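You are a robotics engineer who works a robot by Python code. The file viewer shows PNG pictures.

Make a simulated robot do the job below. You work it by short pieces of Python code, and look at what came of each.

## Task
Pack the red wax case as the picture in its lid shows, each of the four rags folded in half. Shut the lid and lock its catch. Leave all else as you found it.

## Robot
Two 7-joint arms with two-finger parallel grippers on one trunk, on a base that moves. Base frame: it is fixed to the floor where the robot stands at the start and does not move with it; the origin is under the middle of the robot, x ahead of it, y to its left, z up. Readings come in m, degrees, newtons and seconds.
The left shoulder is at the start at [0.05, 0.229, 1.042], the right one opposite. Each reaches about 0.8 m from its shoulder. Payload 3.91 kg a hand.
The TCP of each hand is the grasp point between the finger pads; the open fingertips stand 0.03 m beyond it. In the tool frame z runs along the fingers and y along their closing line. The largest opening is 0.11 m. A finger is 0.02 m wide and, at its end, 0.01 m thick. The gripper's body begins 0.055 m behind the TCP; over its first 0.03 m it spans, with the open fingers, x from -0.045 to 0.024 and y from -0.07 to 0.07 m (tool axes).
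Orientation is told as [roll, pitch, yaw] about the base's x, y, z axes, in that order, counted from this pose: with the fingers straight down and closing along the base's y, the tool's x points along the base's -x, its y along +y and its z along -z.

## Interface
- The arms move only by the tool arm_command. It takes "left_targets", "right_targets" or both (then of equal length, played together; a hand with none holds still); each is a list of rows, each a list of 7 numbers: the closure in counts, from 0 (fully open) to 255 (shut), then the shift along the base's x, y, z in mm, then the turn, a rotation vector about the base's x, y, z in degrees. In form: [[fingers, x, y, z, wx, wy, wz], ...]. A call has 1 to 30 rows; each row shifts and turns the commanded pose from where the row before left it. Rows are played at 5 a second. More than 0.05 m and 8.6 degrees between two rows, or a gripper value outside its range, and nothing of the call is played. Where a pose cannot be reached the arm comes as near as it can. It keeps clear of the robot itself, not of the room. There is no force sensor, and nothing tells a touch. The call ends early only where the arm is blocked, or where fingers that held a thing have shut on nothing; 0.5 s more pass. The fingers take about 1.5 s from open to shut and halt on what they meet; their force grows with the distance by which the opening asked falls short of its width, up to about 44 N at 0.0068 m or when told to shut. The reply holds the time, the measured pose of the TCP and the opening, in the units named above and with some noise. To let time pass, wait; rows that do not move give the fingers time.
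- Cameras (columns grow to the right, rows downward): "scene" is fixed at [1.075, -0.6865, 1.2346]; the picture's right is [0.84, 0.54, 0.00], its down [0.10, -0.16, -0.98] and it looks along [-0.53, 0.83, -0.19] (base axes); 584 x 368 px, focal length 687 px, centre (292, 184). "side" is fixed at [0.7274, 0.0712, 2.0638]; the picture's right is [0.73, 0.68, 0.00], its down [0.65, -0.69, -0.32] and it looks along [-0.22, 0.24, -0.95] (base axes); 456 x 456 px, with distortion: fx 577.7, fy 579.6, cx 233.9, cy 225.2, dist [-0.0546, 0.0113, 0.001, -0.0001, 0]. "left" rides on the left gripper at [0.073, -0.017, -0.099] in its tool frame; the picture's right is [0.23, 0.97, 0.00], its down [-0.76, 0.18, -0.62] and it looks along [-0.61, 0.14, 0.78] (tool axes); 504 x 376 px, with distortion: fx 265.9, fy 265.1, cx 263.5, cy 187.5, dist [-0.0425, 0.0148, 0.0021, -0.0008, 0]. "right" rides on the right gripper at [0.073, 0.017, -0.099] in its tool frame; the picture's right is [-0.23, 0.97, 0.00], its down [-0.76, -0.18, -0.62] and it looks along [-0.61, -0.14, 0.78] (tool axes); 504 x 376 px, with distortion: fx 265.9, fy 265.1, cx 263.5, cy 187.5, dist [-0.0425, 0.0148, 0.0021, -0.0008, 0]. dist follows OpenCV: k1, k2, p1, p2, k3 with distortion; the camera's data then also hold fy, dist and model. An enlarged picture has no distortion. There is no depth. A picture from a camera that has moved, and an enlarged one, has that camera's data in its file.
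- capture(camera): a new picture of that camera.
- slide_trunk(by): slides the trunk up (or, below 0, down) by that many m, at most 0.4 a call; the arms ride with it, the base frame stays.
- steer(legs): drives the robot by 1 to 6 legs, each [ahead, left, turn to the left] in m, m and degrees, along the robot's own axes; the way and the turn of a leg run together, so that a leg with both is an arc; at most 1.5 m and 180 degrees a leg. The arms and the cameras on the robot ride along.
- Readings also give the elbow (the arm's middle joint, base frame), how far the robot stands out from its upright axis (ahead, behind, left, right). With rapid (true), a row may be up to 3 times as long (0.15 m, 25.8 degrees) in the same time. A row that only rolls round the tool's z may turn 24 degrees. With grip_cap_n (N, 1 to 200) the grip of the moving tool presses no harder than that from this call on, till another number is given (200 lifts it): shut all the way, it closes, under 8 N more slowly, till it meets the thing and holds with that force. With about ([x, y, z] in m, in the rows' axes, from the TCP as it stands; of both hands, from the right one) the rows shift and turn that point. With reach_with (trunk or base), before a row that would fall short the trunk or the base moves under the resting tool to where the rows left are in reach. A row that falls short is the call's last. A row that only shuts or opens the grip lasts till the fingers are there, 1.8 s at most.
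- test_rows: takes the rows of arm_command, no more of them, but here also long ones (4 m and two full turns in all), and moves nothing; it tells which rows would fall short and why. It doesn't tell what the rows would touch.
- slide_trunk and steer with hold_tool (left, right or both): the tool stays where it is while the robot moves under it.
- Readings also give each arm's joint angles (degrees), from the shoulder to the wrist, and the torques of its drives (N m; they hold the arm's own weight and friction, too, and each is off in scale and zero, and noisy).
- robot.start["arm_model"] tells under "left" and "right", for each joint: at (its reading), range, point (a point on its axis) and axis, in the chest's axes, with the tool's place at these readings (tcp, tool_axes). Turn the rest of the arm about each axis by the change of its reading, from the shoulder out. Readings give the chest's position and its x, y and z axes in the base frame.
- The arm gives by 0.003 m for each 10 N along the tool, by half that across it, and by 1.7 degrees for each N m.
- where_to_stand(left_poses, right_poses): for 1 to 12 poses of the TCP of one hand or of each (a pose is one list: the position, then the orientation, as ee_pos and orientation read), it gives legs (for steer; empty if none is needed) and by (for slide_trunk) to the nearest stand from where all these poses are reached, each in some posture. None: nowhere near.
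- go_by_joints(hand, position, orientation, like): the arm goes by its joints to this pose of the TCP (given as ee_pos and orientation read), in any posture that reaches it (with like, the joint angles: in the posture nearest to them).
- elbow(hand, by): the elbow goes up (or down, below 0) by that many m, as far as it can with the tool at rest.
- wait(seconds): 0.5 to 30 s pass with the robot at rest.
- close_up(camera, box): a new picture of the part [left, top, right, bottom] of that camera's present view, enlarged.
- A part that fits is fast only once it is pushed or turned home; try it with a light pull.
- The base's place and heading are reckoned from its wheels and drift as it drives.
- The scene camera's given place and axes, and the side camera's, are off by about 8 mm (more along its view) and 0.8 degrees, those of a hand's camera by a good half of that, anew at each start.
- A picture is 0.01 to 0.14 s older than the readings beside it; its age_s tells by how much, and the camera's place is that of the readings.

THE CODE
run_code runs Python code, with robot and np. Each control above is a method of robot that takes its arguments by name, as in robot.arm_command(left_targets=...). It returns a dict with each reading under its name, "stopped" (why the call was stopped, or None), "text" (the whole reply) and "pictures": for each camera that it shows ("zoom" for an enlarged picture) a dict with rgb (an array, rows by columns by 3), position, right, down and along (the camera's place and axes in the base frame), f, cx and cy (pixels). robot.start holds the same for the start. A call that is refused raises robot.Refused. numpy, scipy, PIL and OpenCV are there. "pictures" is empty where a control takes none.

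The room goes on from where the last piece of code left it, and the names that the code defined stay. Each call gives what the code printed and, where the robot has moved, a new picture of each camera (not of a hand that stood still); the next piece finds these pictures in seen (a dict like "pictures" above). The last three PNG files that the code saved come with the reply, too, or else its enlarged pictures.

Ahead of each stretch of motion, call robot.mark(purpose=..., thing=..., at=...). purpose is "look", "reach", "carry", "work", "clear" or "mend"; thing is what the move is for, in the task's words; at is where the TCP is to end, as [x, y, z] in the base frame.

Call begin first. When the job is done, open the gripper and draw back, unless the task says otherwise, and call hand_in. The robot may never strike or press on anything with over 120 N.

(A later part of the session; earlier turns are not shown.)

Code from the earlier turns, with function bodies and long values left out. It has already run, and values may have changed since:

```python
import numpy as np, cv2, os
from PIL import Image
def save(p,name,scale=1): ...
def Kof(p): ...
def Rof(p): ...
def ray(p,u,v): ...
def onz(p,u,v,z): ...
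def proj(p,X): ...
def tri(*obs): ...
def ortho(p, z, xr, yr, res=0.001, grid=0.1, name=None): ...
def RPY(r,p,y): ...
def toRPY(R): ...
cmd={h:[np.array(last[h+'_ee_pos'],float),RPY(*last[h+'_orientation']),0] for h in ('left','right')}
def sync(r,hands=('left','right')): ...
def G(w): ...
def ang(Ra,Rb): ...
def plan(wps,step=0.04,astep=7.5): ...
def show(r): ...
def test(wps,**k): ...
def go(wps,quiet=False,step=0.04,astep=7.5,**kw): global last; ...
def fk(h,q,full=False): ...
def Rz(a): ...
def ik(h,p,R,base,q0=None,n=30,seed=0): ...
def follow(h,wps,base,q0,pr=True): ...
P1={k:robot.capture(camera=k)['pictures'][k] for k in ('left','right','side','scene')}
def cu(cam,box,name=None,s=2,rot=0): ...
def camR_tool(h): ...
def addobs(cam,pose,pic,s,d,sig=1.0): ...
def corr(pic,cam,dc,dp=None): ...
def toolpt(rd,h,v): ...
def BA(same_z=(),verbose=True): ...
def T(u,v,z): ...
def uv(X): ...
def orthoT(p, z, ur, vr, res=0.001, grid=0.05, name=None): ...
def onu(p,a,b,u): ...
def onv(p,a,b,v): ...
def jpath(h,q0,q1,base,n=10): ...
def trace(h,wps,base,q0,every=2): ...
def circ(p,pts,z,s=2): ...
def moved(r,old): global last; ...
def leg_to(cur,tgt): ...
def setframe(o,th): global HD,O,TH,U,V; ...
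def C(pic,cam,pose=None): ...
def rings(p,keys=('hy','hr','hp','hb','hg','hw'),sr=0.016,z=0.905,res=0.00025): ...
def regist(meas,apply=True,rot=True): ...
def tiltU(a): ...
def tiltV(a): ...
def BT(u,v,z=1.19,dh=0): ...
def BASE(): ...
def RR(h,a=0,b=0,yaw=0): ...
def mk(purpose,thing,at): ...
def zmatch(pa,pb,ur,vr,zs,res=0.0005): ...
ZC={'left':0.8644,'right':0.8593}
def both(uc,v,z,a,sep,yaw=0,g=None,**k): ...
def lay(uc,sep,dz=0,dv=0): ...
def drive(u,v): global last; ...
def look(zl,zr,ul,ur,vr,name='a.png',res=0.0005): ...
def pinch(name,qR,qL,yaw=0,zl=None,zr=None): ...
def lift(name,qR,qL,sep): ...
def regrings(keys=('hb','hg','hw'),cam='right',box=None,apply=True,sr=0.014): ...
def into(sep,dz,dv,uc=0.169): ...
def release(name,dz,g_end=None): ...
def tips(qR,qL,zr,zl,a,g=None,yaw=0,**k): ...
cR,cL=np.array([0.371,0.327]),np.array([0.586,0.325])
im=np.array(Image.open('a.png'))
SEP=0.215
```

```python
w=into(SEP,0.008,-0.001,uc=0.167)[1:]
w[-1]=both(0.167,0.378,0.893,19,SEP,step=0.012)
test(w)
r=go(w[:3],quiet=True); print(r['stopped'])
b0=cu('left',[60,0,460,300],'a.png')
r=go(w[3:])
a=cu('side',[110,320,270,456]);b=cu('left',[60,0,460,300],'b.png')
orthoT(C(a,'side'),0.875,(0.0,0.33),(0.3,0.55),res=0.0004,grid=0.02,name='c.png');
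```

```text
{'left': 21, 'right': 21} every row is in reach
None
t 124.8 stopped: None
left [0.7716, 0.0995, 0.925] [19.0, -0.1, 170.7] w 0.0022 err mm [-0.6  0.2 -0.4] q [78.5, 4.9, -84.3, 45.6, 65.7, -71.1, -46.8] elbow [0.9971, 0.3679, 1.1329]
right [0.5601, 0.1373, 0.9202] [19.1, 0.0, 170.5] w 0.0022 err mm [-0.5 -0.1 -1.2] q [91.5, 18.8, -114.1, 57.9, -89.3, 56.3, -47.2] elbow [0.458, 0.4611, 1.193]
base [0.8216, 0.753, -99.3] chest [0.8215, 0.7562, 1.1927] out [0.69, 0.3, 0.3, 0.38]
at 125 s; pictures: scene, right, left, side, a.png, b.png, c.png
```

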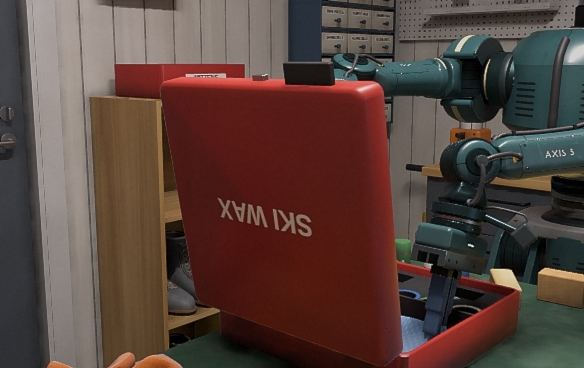

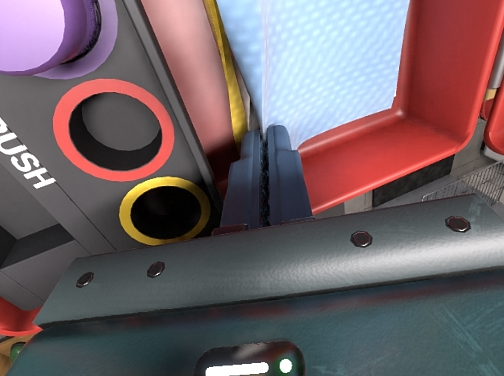

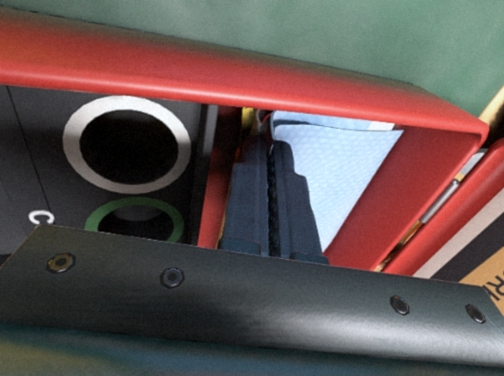

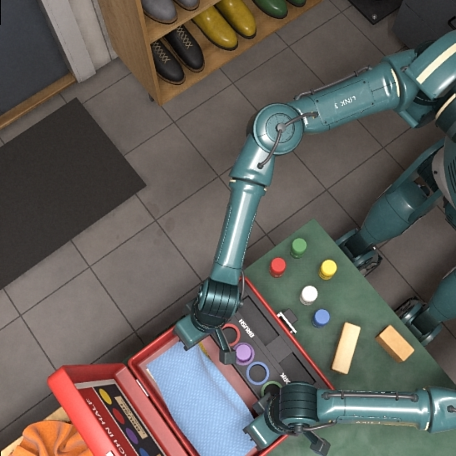

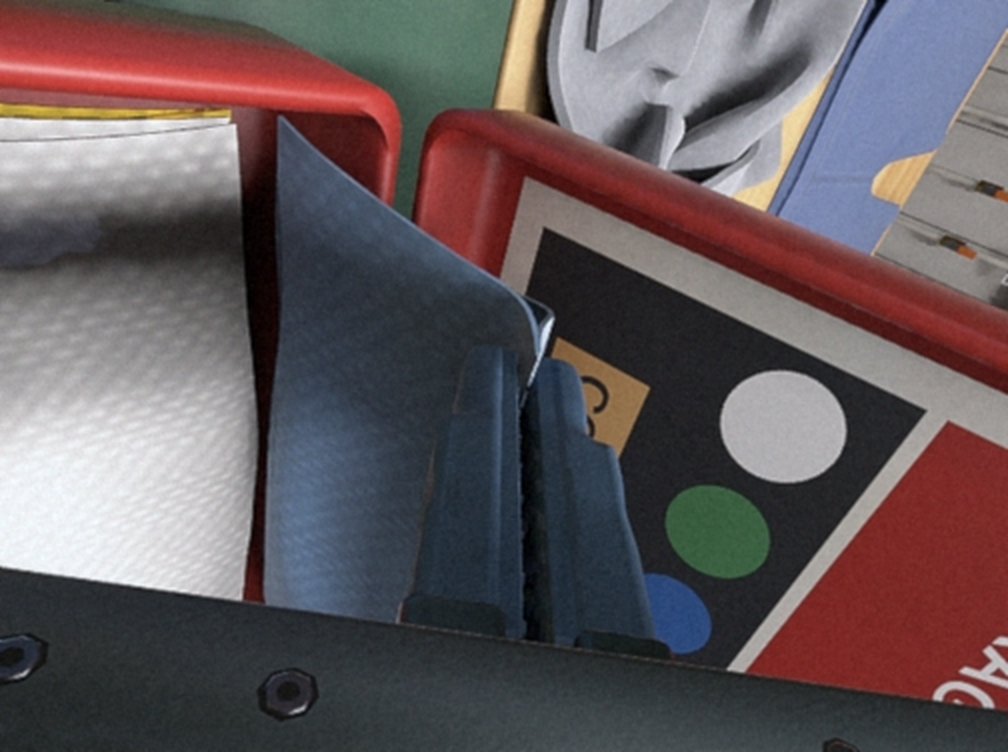

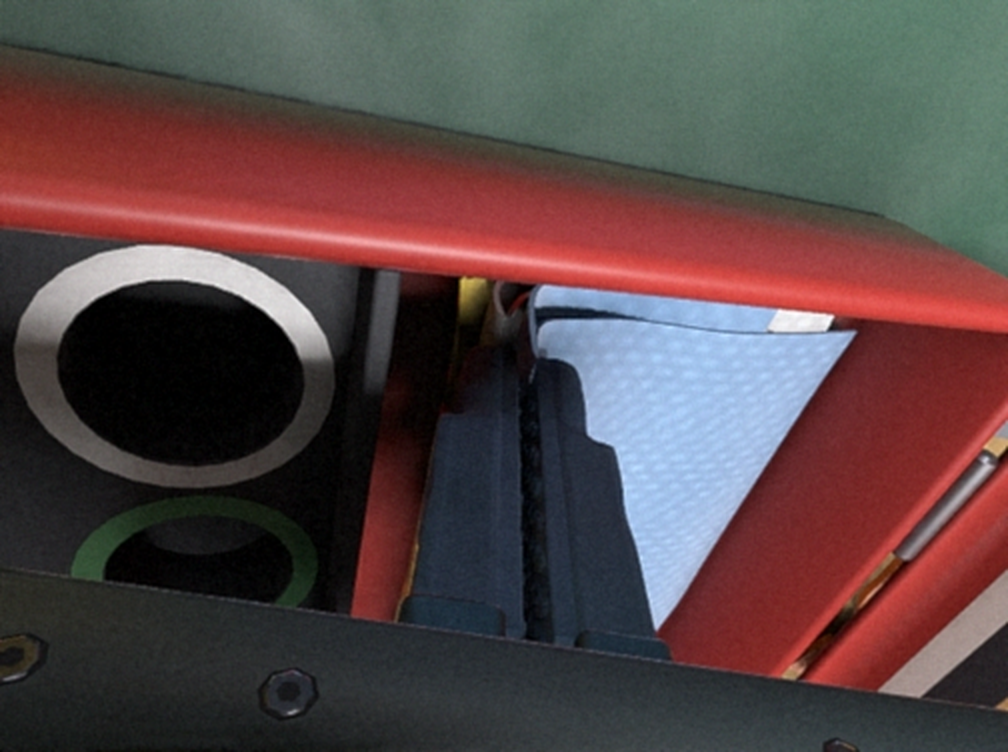

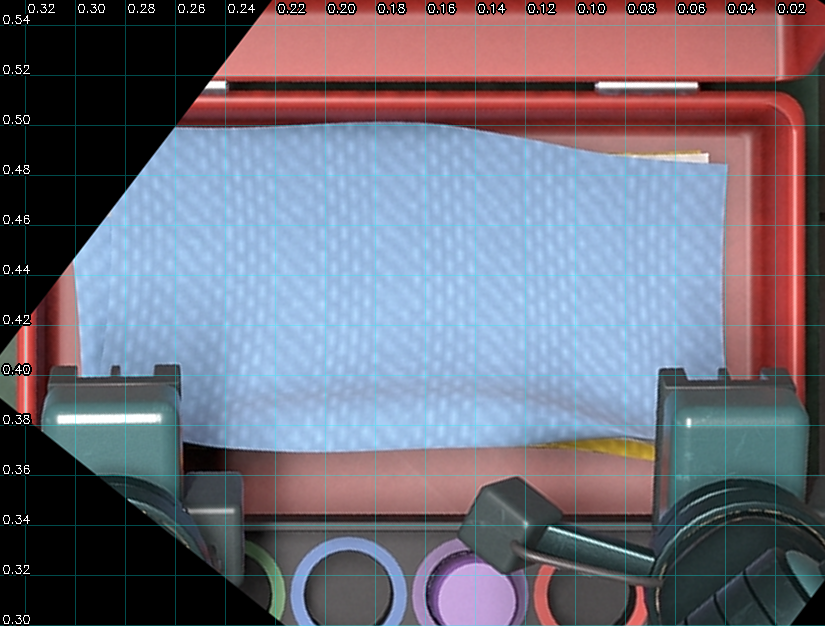

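```python
lb_=C(b,'left')
for z in (0.874,0.88): print([uv(onz(lb_,x/2,y/2,z)) for x,y in [(770,326),(776,312),(855,332),(830,329),(600,318)]])
c_=cu('right',[250,0,450,170],'a.png'); d_=cu('left',[250,90,420,210],'b.png')
```

```text
[array([0.283 , 0.4654, 0.874 ]), array([0.2874, 0.465 , 0.874 ]), array([0.2831, 0.5001, 0.874 ]), array([0.2835, 0.4891, 0.874 ]), array([0.2818, 0.4088, 0.874 ])]
[array([0.2859, 0.459 , 0.88  ]), array([0.2901, 0.4586, 0.88  ]), array([0.2859, 0.4921, 0.88  ]), array([0.2863, 0.4816, 0.88  ]), array([0.2847, 0.4049, 0.88  ])]
at 125 s; pictures: a.png, b.png
```

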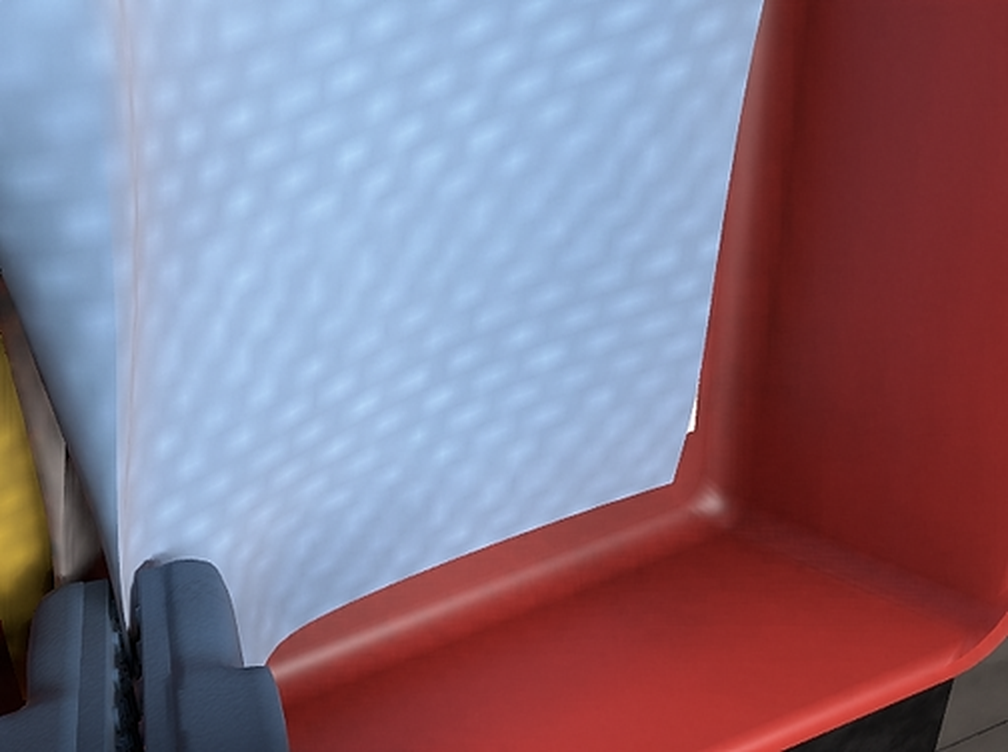

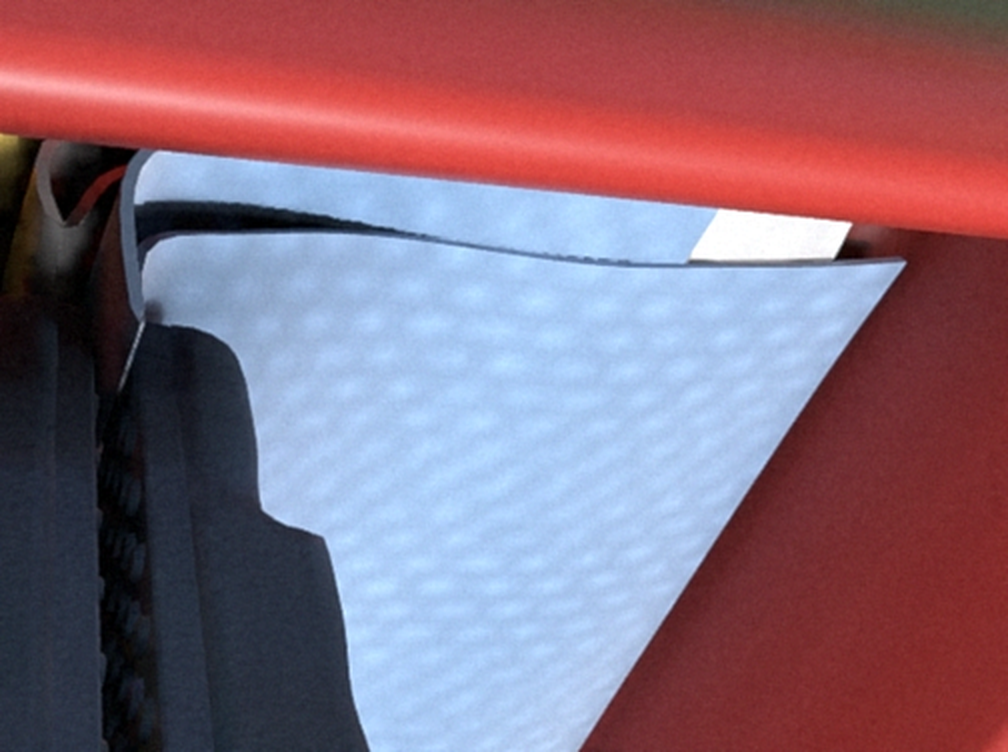

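```python
fs=sorted(os.listdir('.'),key=lambda f:os.path.getmtime(f)); print(len(fs),fs[-40:])
sc_=cu('scene',[395,290,495,368],'a.png')
```

```text
10 ['now.json', 'printed.txt', 'c.png', 'a.png', 'pics', 'b.png', '.new', '.shown', '.mark', '.link']
at 125 s; pictures: a.png
```

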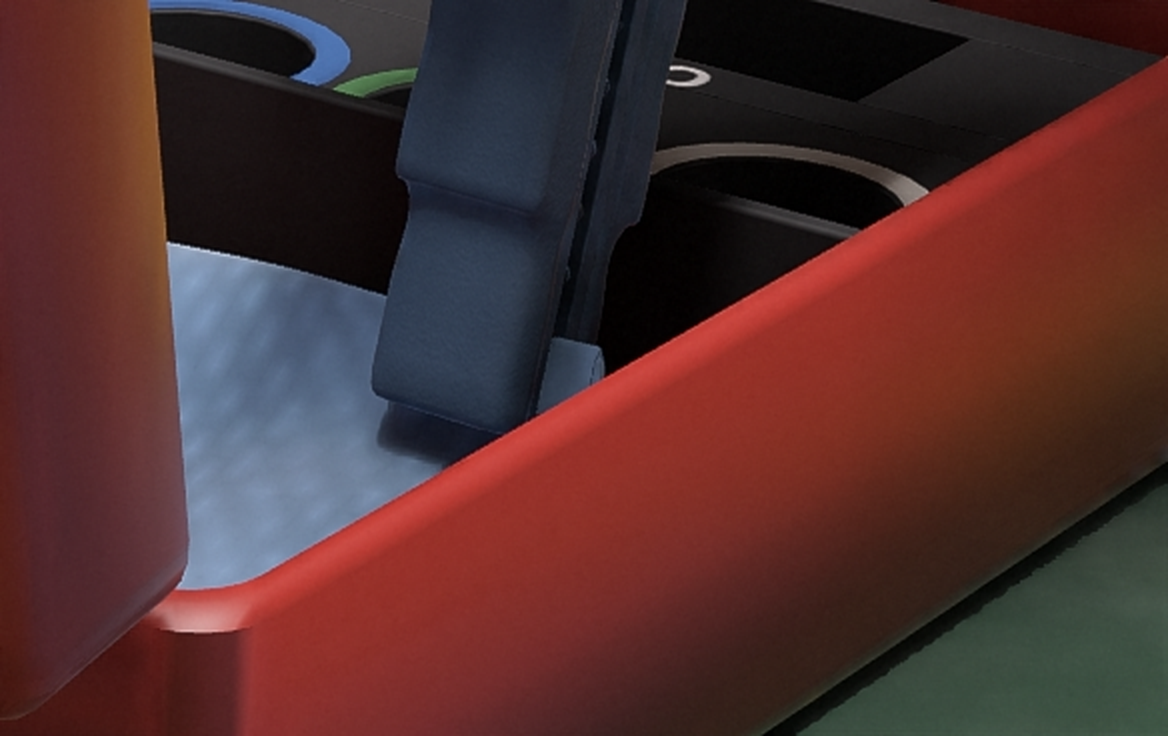

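```python
scc=C(P1['scene'],'scene')
print('tip',proj(scc,T(0.3377,0.304,1.066)),'seen ~ (514,199)')
for px in [(516,293),(529,281),(514,199)]: print(px,onv(scc,*px,0.305),onu(scc,*px,0.358))
lb0=C(b0,'left'); print('near corner before laying',[onv(lb0,280/2,113/2,v) for v in (0.48,0.49,0.497)])
```

```text
tip [[512.3197 195.5694]] seen ~ (514,199)
(516, 293) [0.3501 0.305  0.9431] [0.358  0.3234 0.9499]
(529, 281) [0.3657 0.305  0.9623] [0.358  0.2861 0.9558]
(514, 199) [0.3405 0.305  1.0622] [0.358  0.3446 1.0709]
near corner before laying [array([0.3054, 0.48  , 0.9088]), array([0.301 , 0.49  , 0.8913]), array([0.2979, 0.497 , 0.8791])]
at 125 s; pictures: none, as the robot has not moved
```

```python
t1=both(0.167,0.369,0.904,15,SEP)['left']; t2=both(0.167,0.376,0.896,17,SEP)['right']
mk('work','blue rag',t1[0])
r=go([dict(left=t1,right=t2,step=0.005)])
b=cu('left',[60,0,460,300],'b.png'); d_=cu('left',[250,70,420,200],'a.png')
a=cu('side',[110,320,270,456]); orthoT(C(a,'side'),0.875,(0.0,0.33),(0.3,0.55),res=0.0004,grid=0.02,name='c.png');
```

```text
t 125.9 stopped: None
left [0.7729, 0.1065, 0.9366] [15.0, -0.2, 170.7] w 0.0022 err mm [-0.5  0.3 -0.4] q [79.7, 4.2, -82.8, 43.9, 68.6, -75.4, -49.2] elbow [0.9929, 0.368, 1.1401]
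right [0.5605, 0.1384, 0.9239] [17.0, 0.2, 170.4] w 0.0022 err mm [-0.3  0.  -0.8] q [91.4, 18.3, -113.0, 56.0, -87.0, 58.6, -49.7] elbow [0.4609, 0.4599, 1.192]
base [0.8216, 0.753, -99.3] chest [0.8214, 0.7562, 1.1927] out [0.69, 0.3, 0.3, 0.38]
at 126 s; pictures: scene, right, left, side, b.png, a.png, c.png
```

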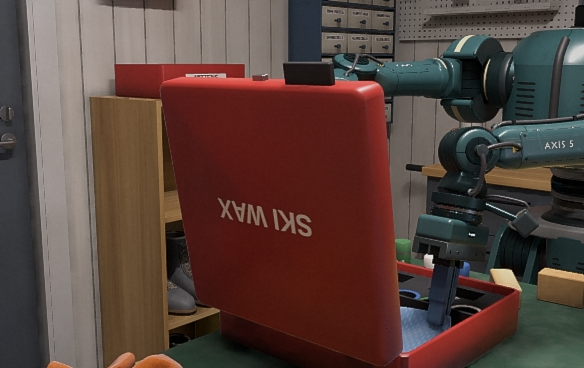

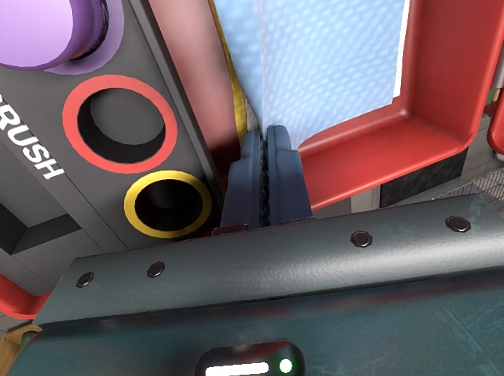

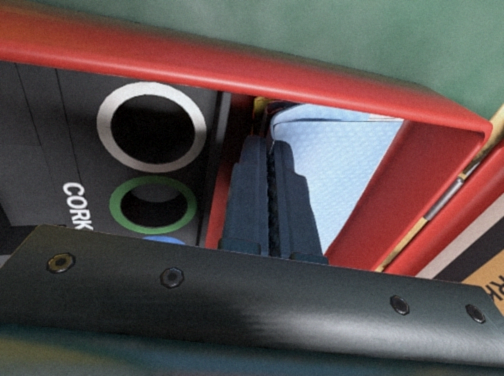

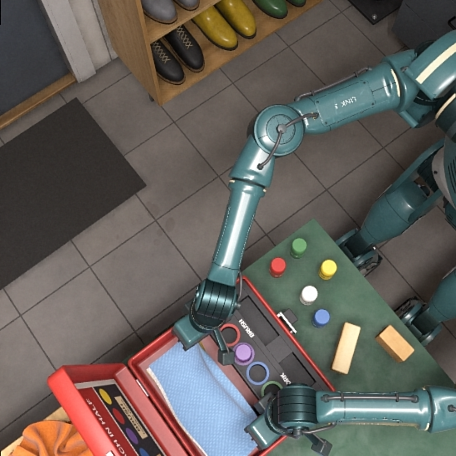

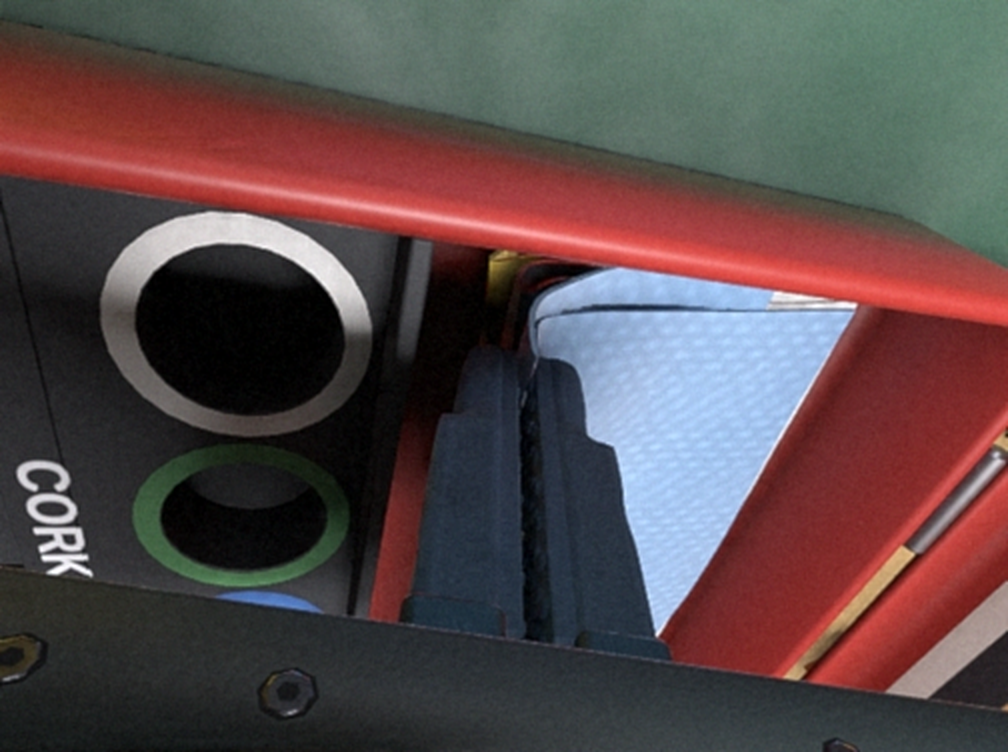

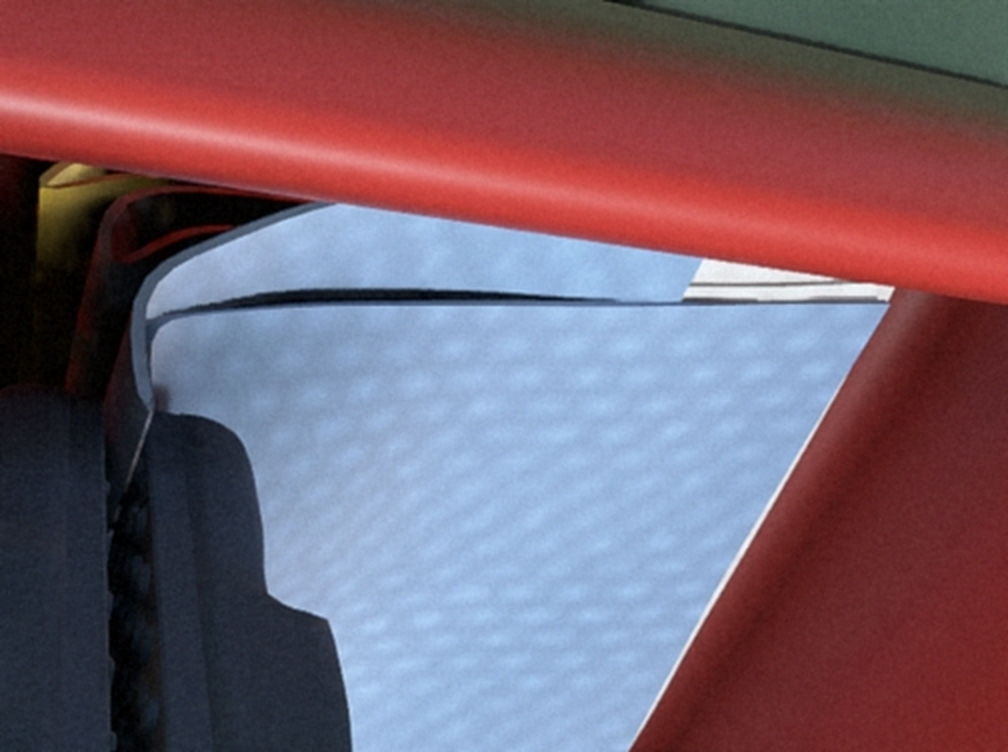

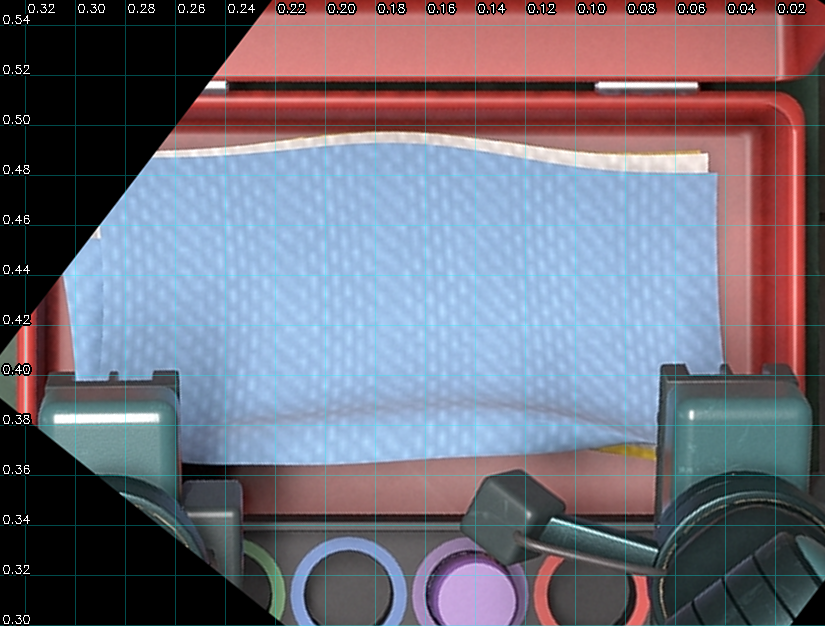

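```python
mk('clear','blue rag',both(0.175,0.335,0.99,8,SEP)['right'][0])
r=go([dict(left=(None,None,G(0.016)),right=(None,None,G(0.016))),both(0.167,0.367,0.935,16,SEP,step=0.015),both(0.175,0.335,0.99,8,SEP)],quiet=True); print(r['stopped'])
b=cu('left',[160,0,440,250],'b.png'); c_=cu('right',[230,0,440,130],'a.png')
a=cu('side',[110,320,270,456]); orthoT(C(a,'side'),0.875,(0.0,0.33),(0.3,0.55),res=0.0004,grid=0.02,name='c.png');
```

```text
None
at 128 s; pictures: scene, right, left, side, b.png, a.png, c.png
```

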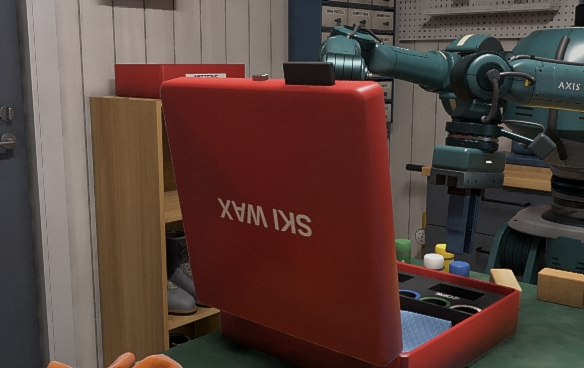

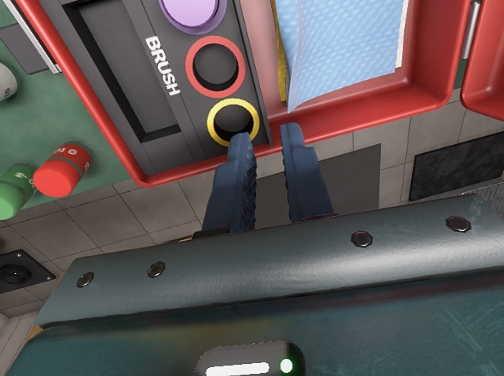

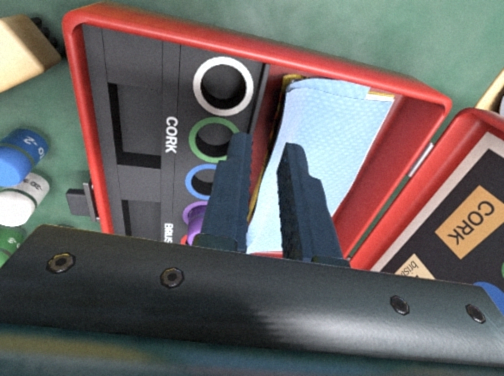

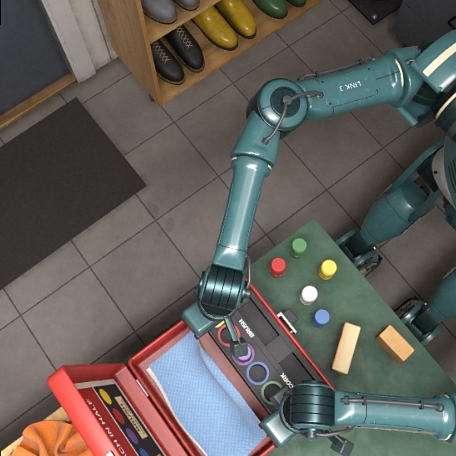

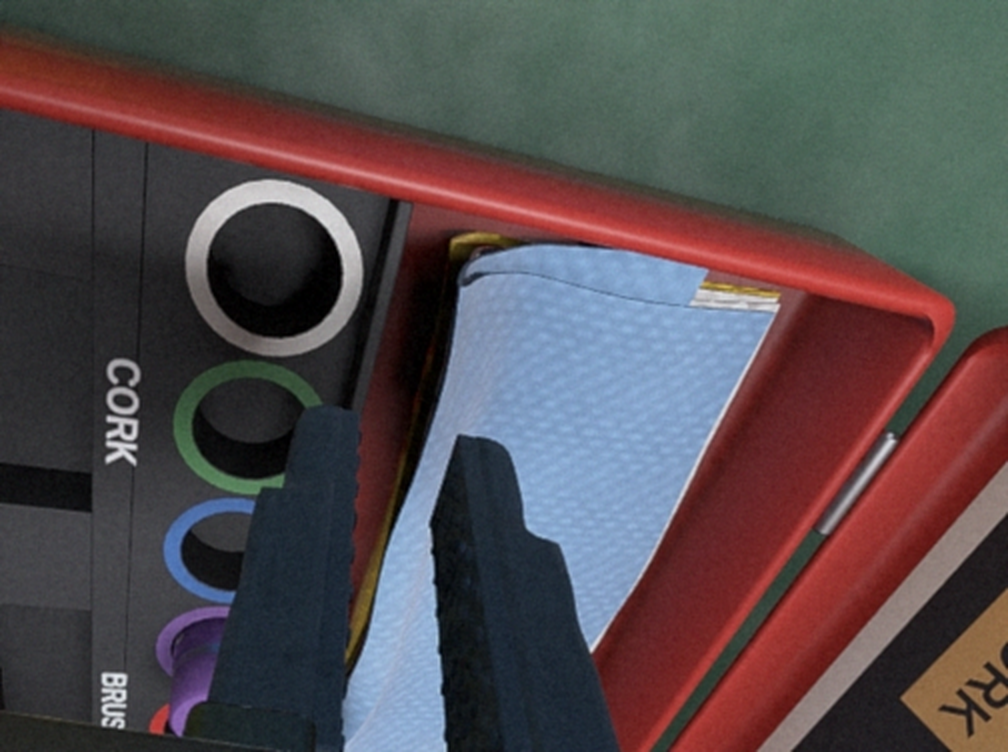

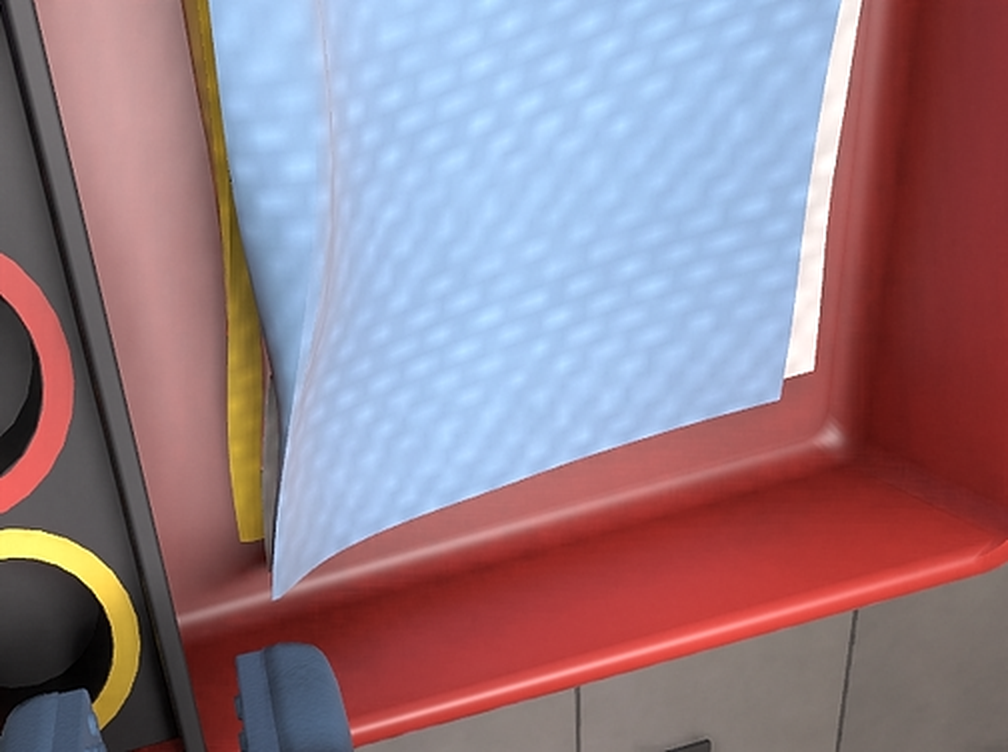

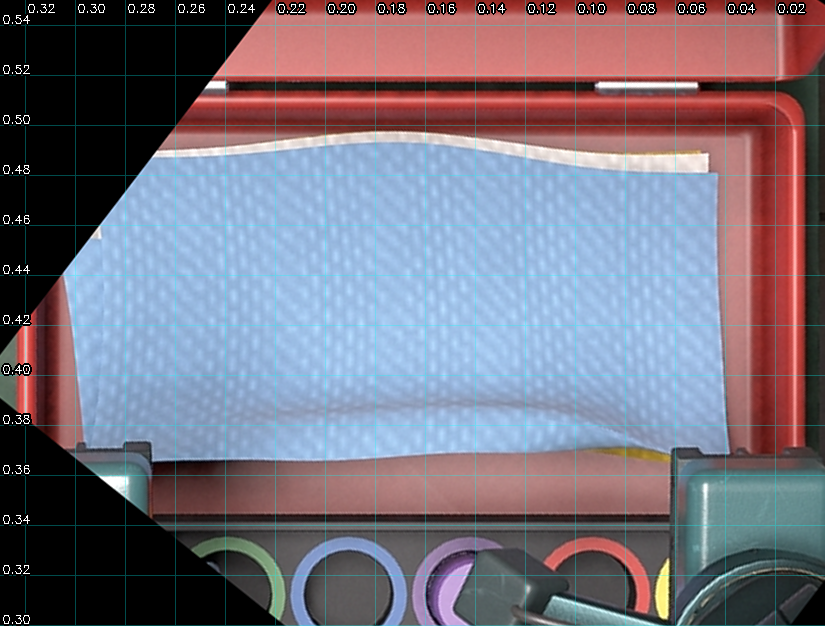

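```python
rc_=C(c_,'right'); lb_=C(b,'left'); sa=C(a,'side')
p=proj(sa,T(0.0385,0.368,0.875))[0]; x=tri((rc_,273/2,600/2),(sa,*p)); print('right crease',uv(x[0]),x[1])
p=proj(sa,T(0.043,0.481,0.875))[0]; x=tri((rc_,780/2,399/2),(sa,*p)); print('right corner',uv(x[0]),x[1])
print([uv(onz(lb_,x/2,y/2,0.873)) for x,y in [(707,268),(775,310),(690,306),(455,238)]], onu(lb_,460/2,287/2,0.294))
print('right crease by plane',onu(rc_,273/2,600/2,0.042),'yellow',onu(rc_,240/2,540/2,0.043))
s_=cu('scene',[395,290,495,368],'a.png')
```

```text
right crease [0.0395 0.366  0.8921] [0.0031, 0.0031]
right corner [0.0399 0.4808 0.8657] [0.0018, 0.0018]
[array([0.2996, 0.4555, 0.873 ]), array([0.2909, 0.4875, 0.873 ]), array([0.2867, 0.4558, 0.873 ]), array([0.293 , 0.3697, 0.873 ])] [0.294  0.3605 0.9215]
right crease by plane [0.042  0.3621 0.9017] yellow [0.043  0.362  0.8705]
at 128 s; pictures: a.png
```

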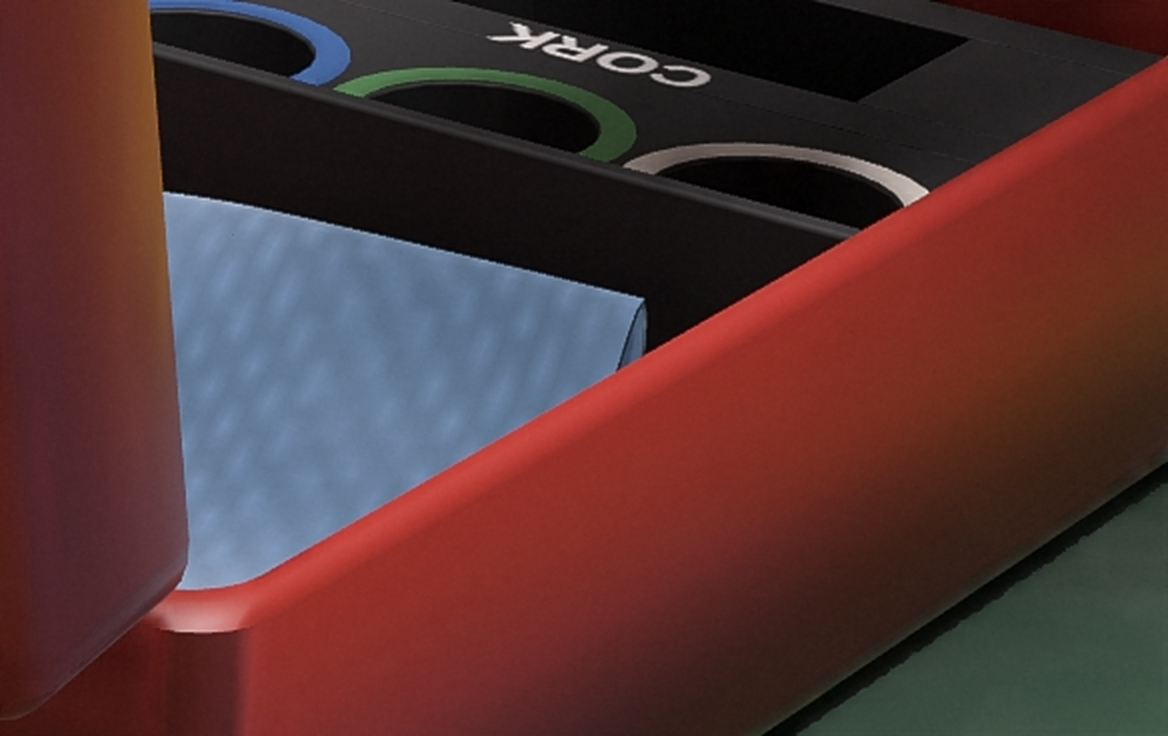

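```python
kR,kL=np.array([0.682,0.331]),np.array([0.878,0.344])
mk('reach','pink rag',T(*kR,0.887))
drive(0.75,-0.293)
w=[tips(kR,kL,0.94,0.944,7,255)]; test(w); r=go(w)
PL,PR=look(ZC['left']-0.002,ZC['right']-0.0025,(0.62,0.94),(0.58,0.76),(0.26,0.62))
```

```text
leg [-0.0104, 0.5335, 0.0]
stopped: None robot at [ 0.7449 -0.2949  0.    ] [1.3451, 0.6797, -99.4] t 132.9
{'left': 3, 'right': 3} every row is in reach
t 134.0 stopped: None
left [1.372, 0.0318, 0.9734] [6.9, -0.2, 170.9] w 0.0 err mm [-0.7  0.5 -0.4] q [82.2, 14.5, -79.1, 49.4, 74.8, -86.0, -55.7] elbow [1.5691, 0.286, 1.156]
right [1.1813, 0.0766, 0.9696] [6.9, -0.1, 170.4] w 0.0 err mm [-0.1  0.5 -0.2] q [93.7, 4.6, -108.4, 46.5, -79.4, 74.4, -48.8] elbow [1.052, 0.364, 1.207]
base [1.3449, 0.6797, -99.4] chest [1.3422, 0.6808, 1.1938] out [0.68, 0.3, 0.36, 0.31]
at 134 s; pictures: scene, right, left, side, a.png
```

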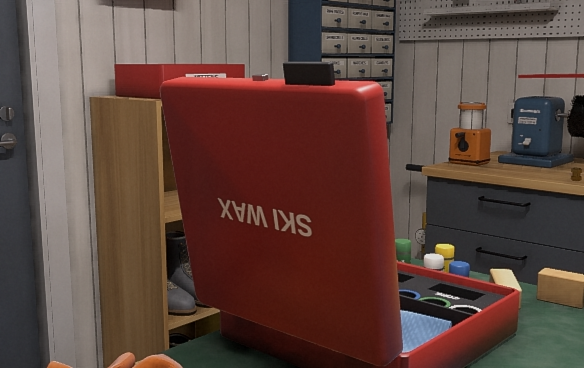

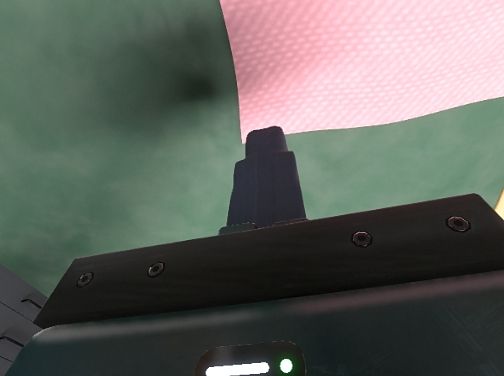

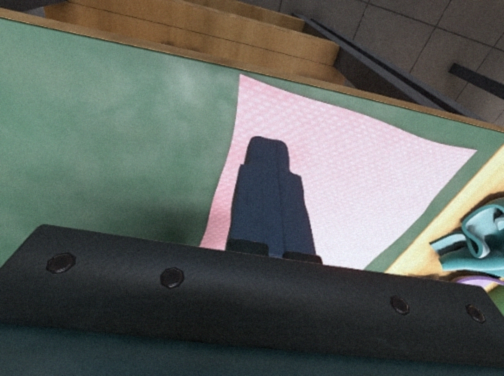

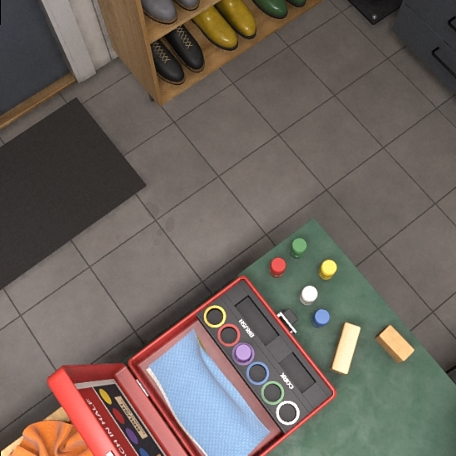

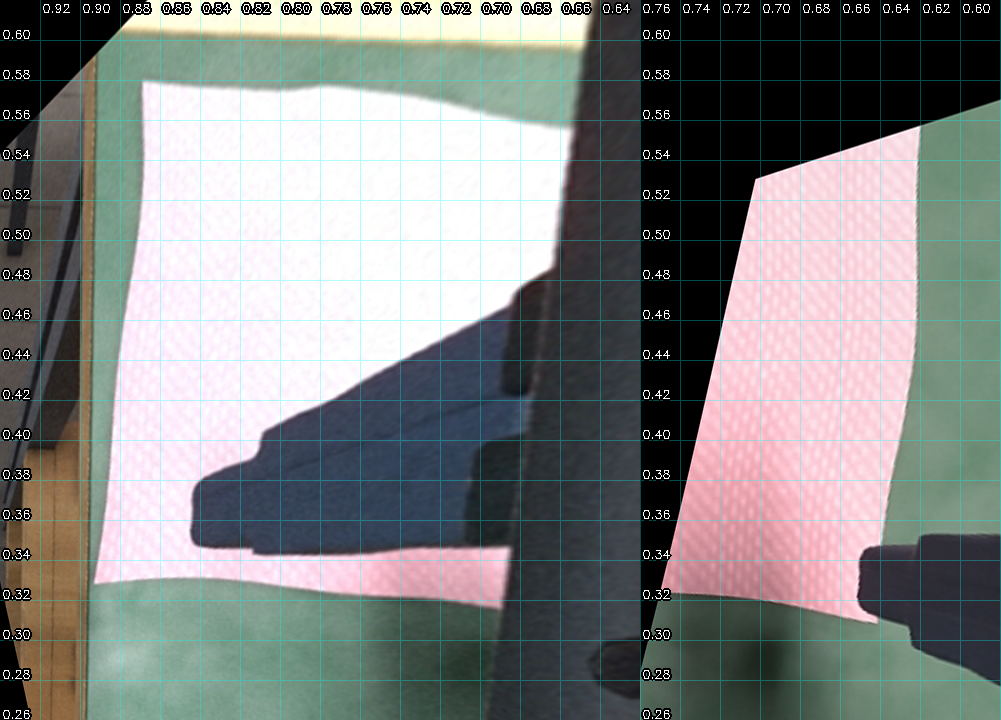

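```python
kR,kL=np.array([0.667,0.337]),np.array([0.866,0.353]); eR,eL=np.array([0.657,0.19]),np.array([0.8566,0.19])
w=[tips(kR,kL,0.870,0.874,7,step=0.025),tips(kR,kL,0.8562,0.8612,7,step=0.006)]
test(w+[tips(eR,eL,0.8562,0.8606,0)])
r=go(w)
if not r['stopped']:
    mk('work','pink rag',T(*eR,0.887))
    r=go([tips(eR,eL,0.8562,0.8606,0,step=0.02)])
PL,PR=look(ZC['left']-0.002,ZC['right']-0.0025,(0.72,0.94),(0.58,0.76),(0.12,0.48))
```

```text
{'left': 10, 'right': 10} every row is in reach
t 135.4 stopped: None
left [1.359, 0.025, 0.8929] [6.9, -0.2, 170.8] w 0.0 err mm [-0.4  0.7  1.9] q [75.6, 7.2, -79.6, 36.0, 71.6, -77.3, -60.9] elbow [1.53, 0.294, 1.121]
right [1.1649, 0.073, 0.8879] [7.0, -0.1, 170.5] w 0.0 err mm [-0.8  0.4  1.9] q [84.6, 2.8, -110.0, 38.8, -81.8, 67.7, -53.4] elbow [1.0621, 0.3639, 1.158]
base [1.3449, 0.6798, -99.4] chest [1.3426, 0.6813, 1.194] out [0.69, 0.3, 0.32, 0.3]
t 137.5 stopped: None
left [1.3754, 0.1817, 0.8928] [0.5, -0.2, 170.5] w 0.0 err mm [-0.7 -1.4  2.2] q [70.6, 29.0, -82.9, 88.9, 72.8, -86.8, -30.8] elbow [1.6481, 0.3099, 1.103]
right [1.1787, 0.2144, 0.8884] [0.6, 0.2, 170.7] w 0.0 err mm [-0.5 -1.3  2.2] q [93.0, 21.0, -115.7, 86.4, -85.7, 65.2, -26.1] elbow [0.967, 0.392, 1.2011]
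base [1.3449, 0.6797, -99.4] chest [1.3425, 0.6806, 1.194] out [0.54, 0.3, 0.43, 0.39]
at 137 s; pictures: scene, right, left, side, a.png
```

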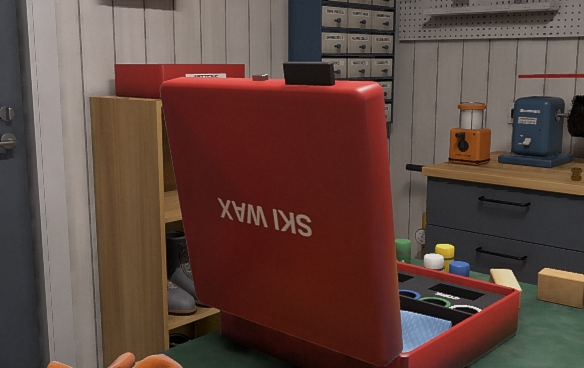

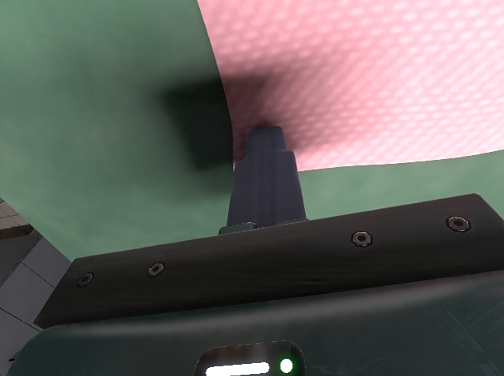

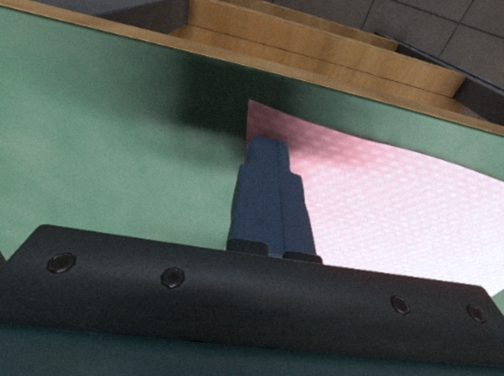

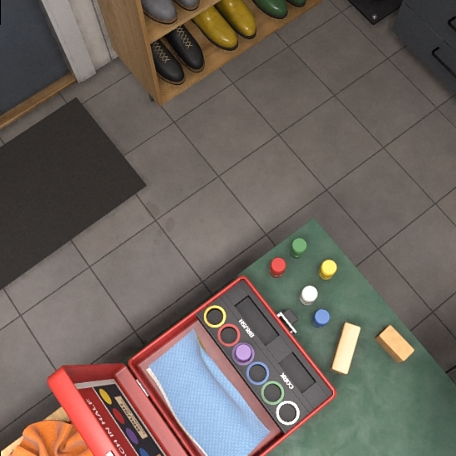

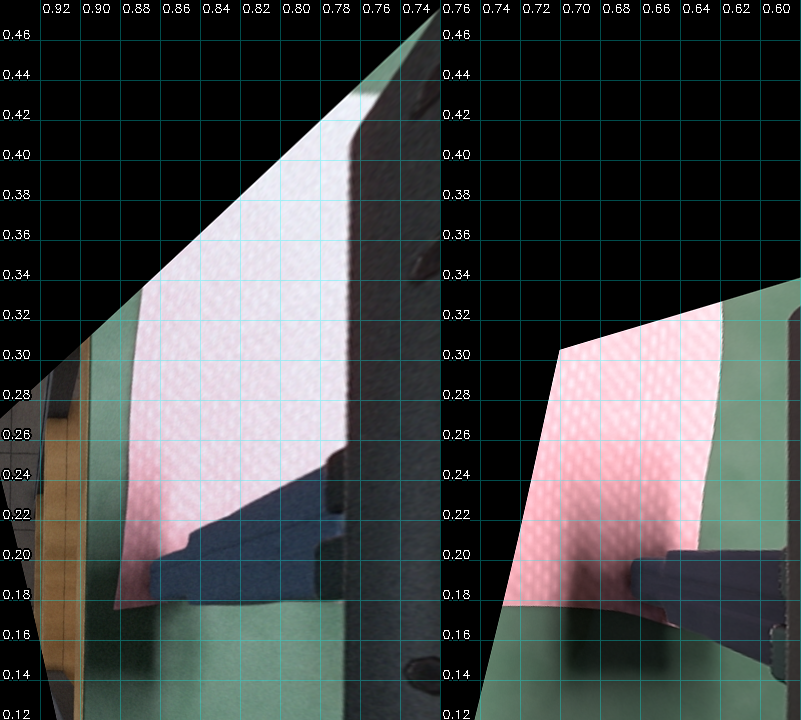

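```python
cR,cL=np.array([0.640,0.294]),np.array([0.853,0.302])
w=[tips(eR+[0,0.004],eL+[0,0.004],0.875,0.879,0,step=0.02),tips(cR,cL,0.888,0.892,0,G(0.05),yaw=-2,step=0.03)]
mk('reach','pink rag',T(*cR,0.887))
r=go(w)
PL,PR=look(ZC['left']-0.002,ZC['right']-0.0025,(0.76,0.92),(0.58,0.74),(0.15,0.45),res=0.00035)
```

```text
t 139.0 stopped: None
left [1.3536, 0.0731, 0.9227] [0.1, -0.2, 168.8] w 0.0503 err mm [-0.7 -0.1  0.7] q [77.6, 13.2, -80.8, 52.0, 76.7, -87.3, -53.7] elbow [1.5621, 0.2902, 1.13]
right [1.1451, 0.1159, 0.9173] [0.0, 0.2, 168.7] w 0.0503 err mm [-0.4  0.1 -0.7] q [90.2, 12.2, -110.1, 54.6, -77.7, 73.7, -47.6] elbow [1.011, 0.374, 1.1869]
base [1.345, 0.6798, -99.4] chest [1.3427, 0.6807, 1.1932] out [0.65, 0.3, 0.35, 0.35]
at 139 s; pictures: scene, right, left, side, a.png
```

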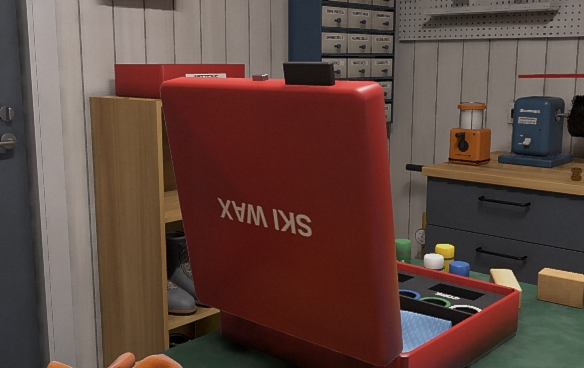

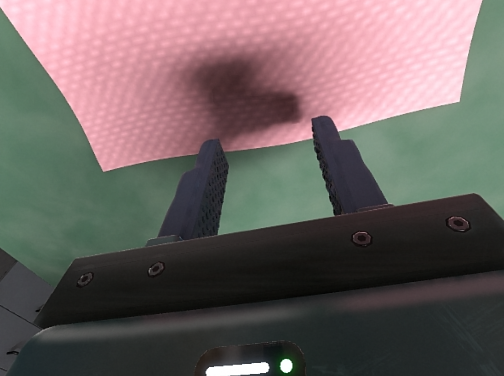

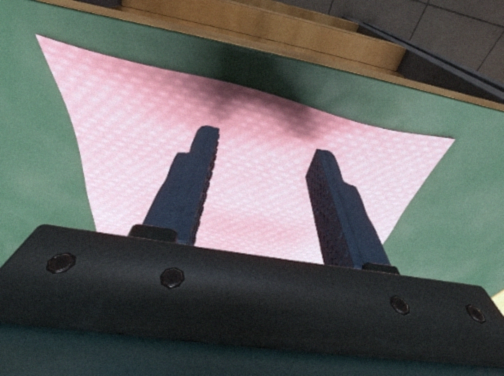

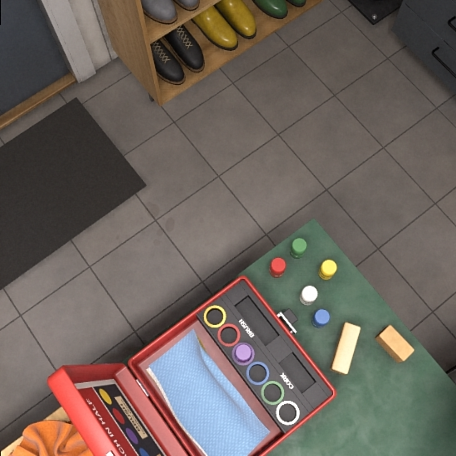

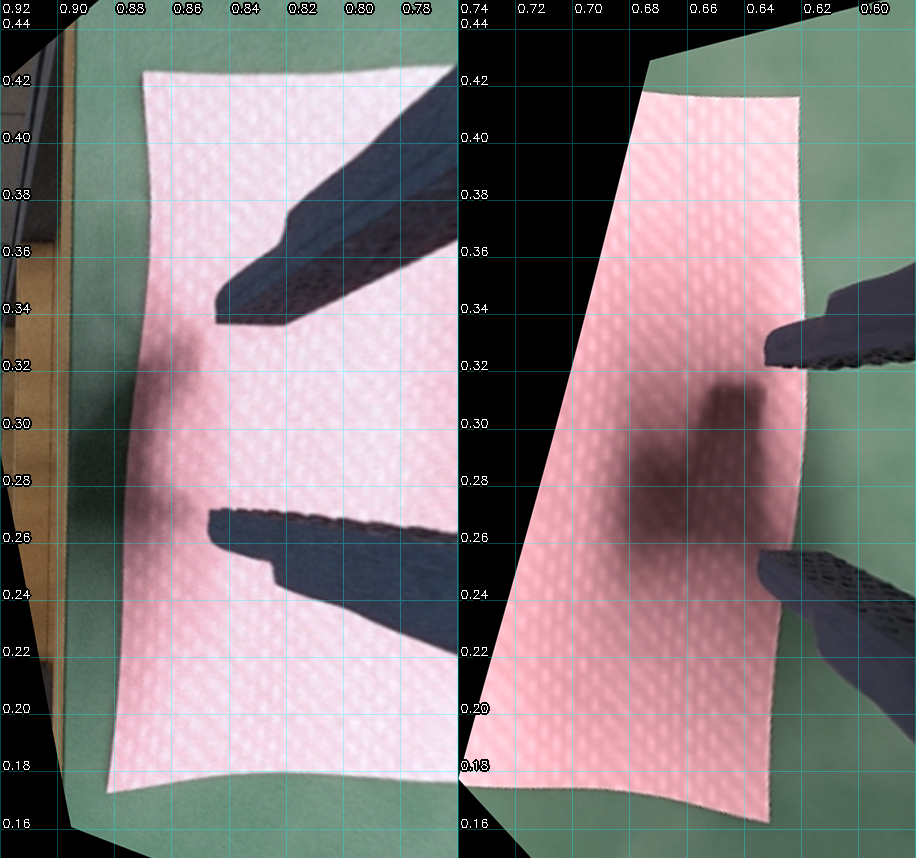

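```python
W0=0.05
cR,cL=np.array([0.639,0.2915]),np.array([0.855,0.3005])
r=pinch('pink rag',cR,cL,yaw=-2.4,zl=0.8908,zr=0.8862)
PL,PR=look(ZC['left']-0.002,ZC['right']-0.0025,(0.76,0.92),(0.58,0.74),(0.15,0.45),res=0.00035)
a=cu('left',[190,90,350,210],'b.png')
```

```text
t 140.1 stopped: None
left [1.3559, 0.0747, 0.8927] [0.2, -0.1, 168.3] w 0.0503 err mm [-0.6  0.4  1.9] q [74.8, 12.7, -81.3, 50.5, 75.2, -84.4, -55.0] elbow [1.5601, 0.293, 1.115]
right [1.1442, 0.1191, 0.8875] [0.1, 0.2, 168.2] w 0.0503 err mm [-0.7  0.6  1.3] q [87.1, 11.8, -110.9, 53.4, -79.0, 71.0, -47.3] elbow [1.014, 0.3739, 1.1698]
base [1.3449, 0.6797, -99.4] chest [1.3427, 0.681, 1.1934] out [0.65, 0.3, 0.35, 0.35]
t 145.2 stopped: None
left [1.3557, 0.0742, 0.8931] [0.2, 0.0, 168.3] w 0.0025 err mm [-0.8 -0.1  2.3] q [74.8, 12.5, -81.2, 50.1, 75.1, -84.5, -55.1] elbow [1.5589, 0.2929, 1.116]
right [1.1446, 0.1188, 0.8876] [0.0, 0.2, 168.4] w 0.0027 err mm [-0.3  0.3  1.4] q [87.0, 11.7, -110.8, 53.1, -79.0, 71.1, -47.7] elbow [1.0149, 0.3729, 1.1701]
base [1.3449, 0.6797, -99.4] chest [1.3426, 0.6814, 1.193] out [0.65, 0.3, 0.35, 0.35]
at 145 s; pictures: scene, right, left, side, a.png, b.png
```

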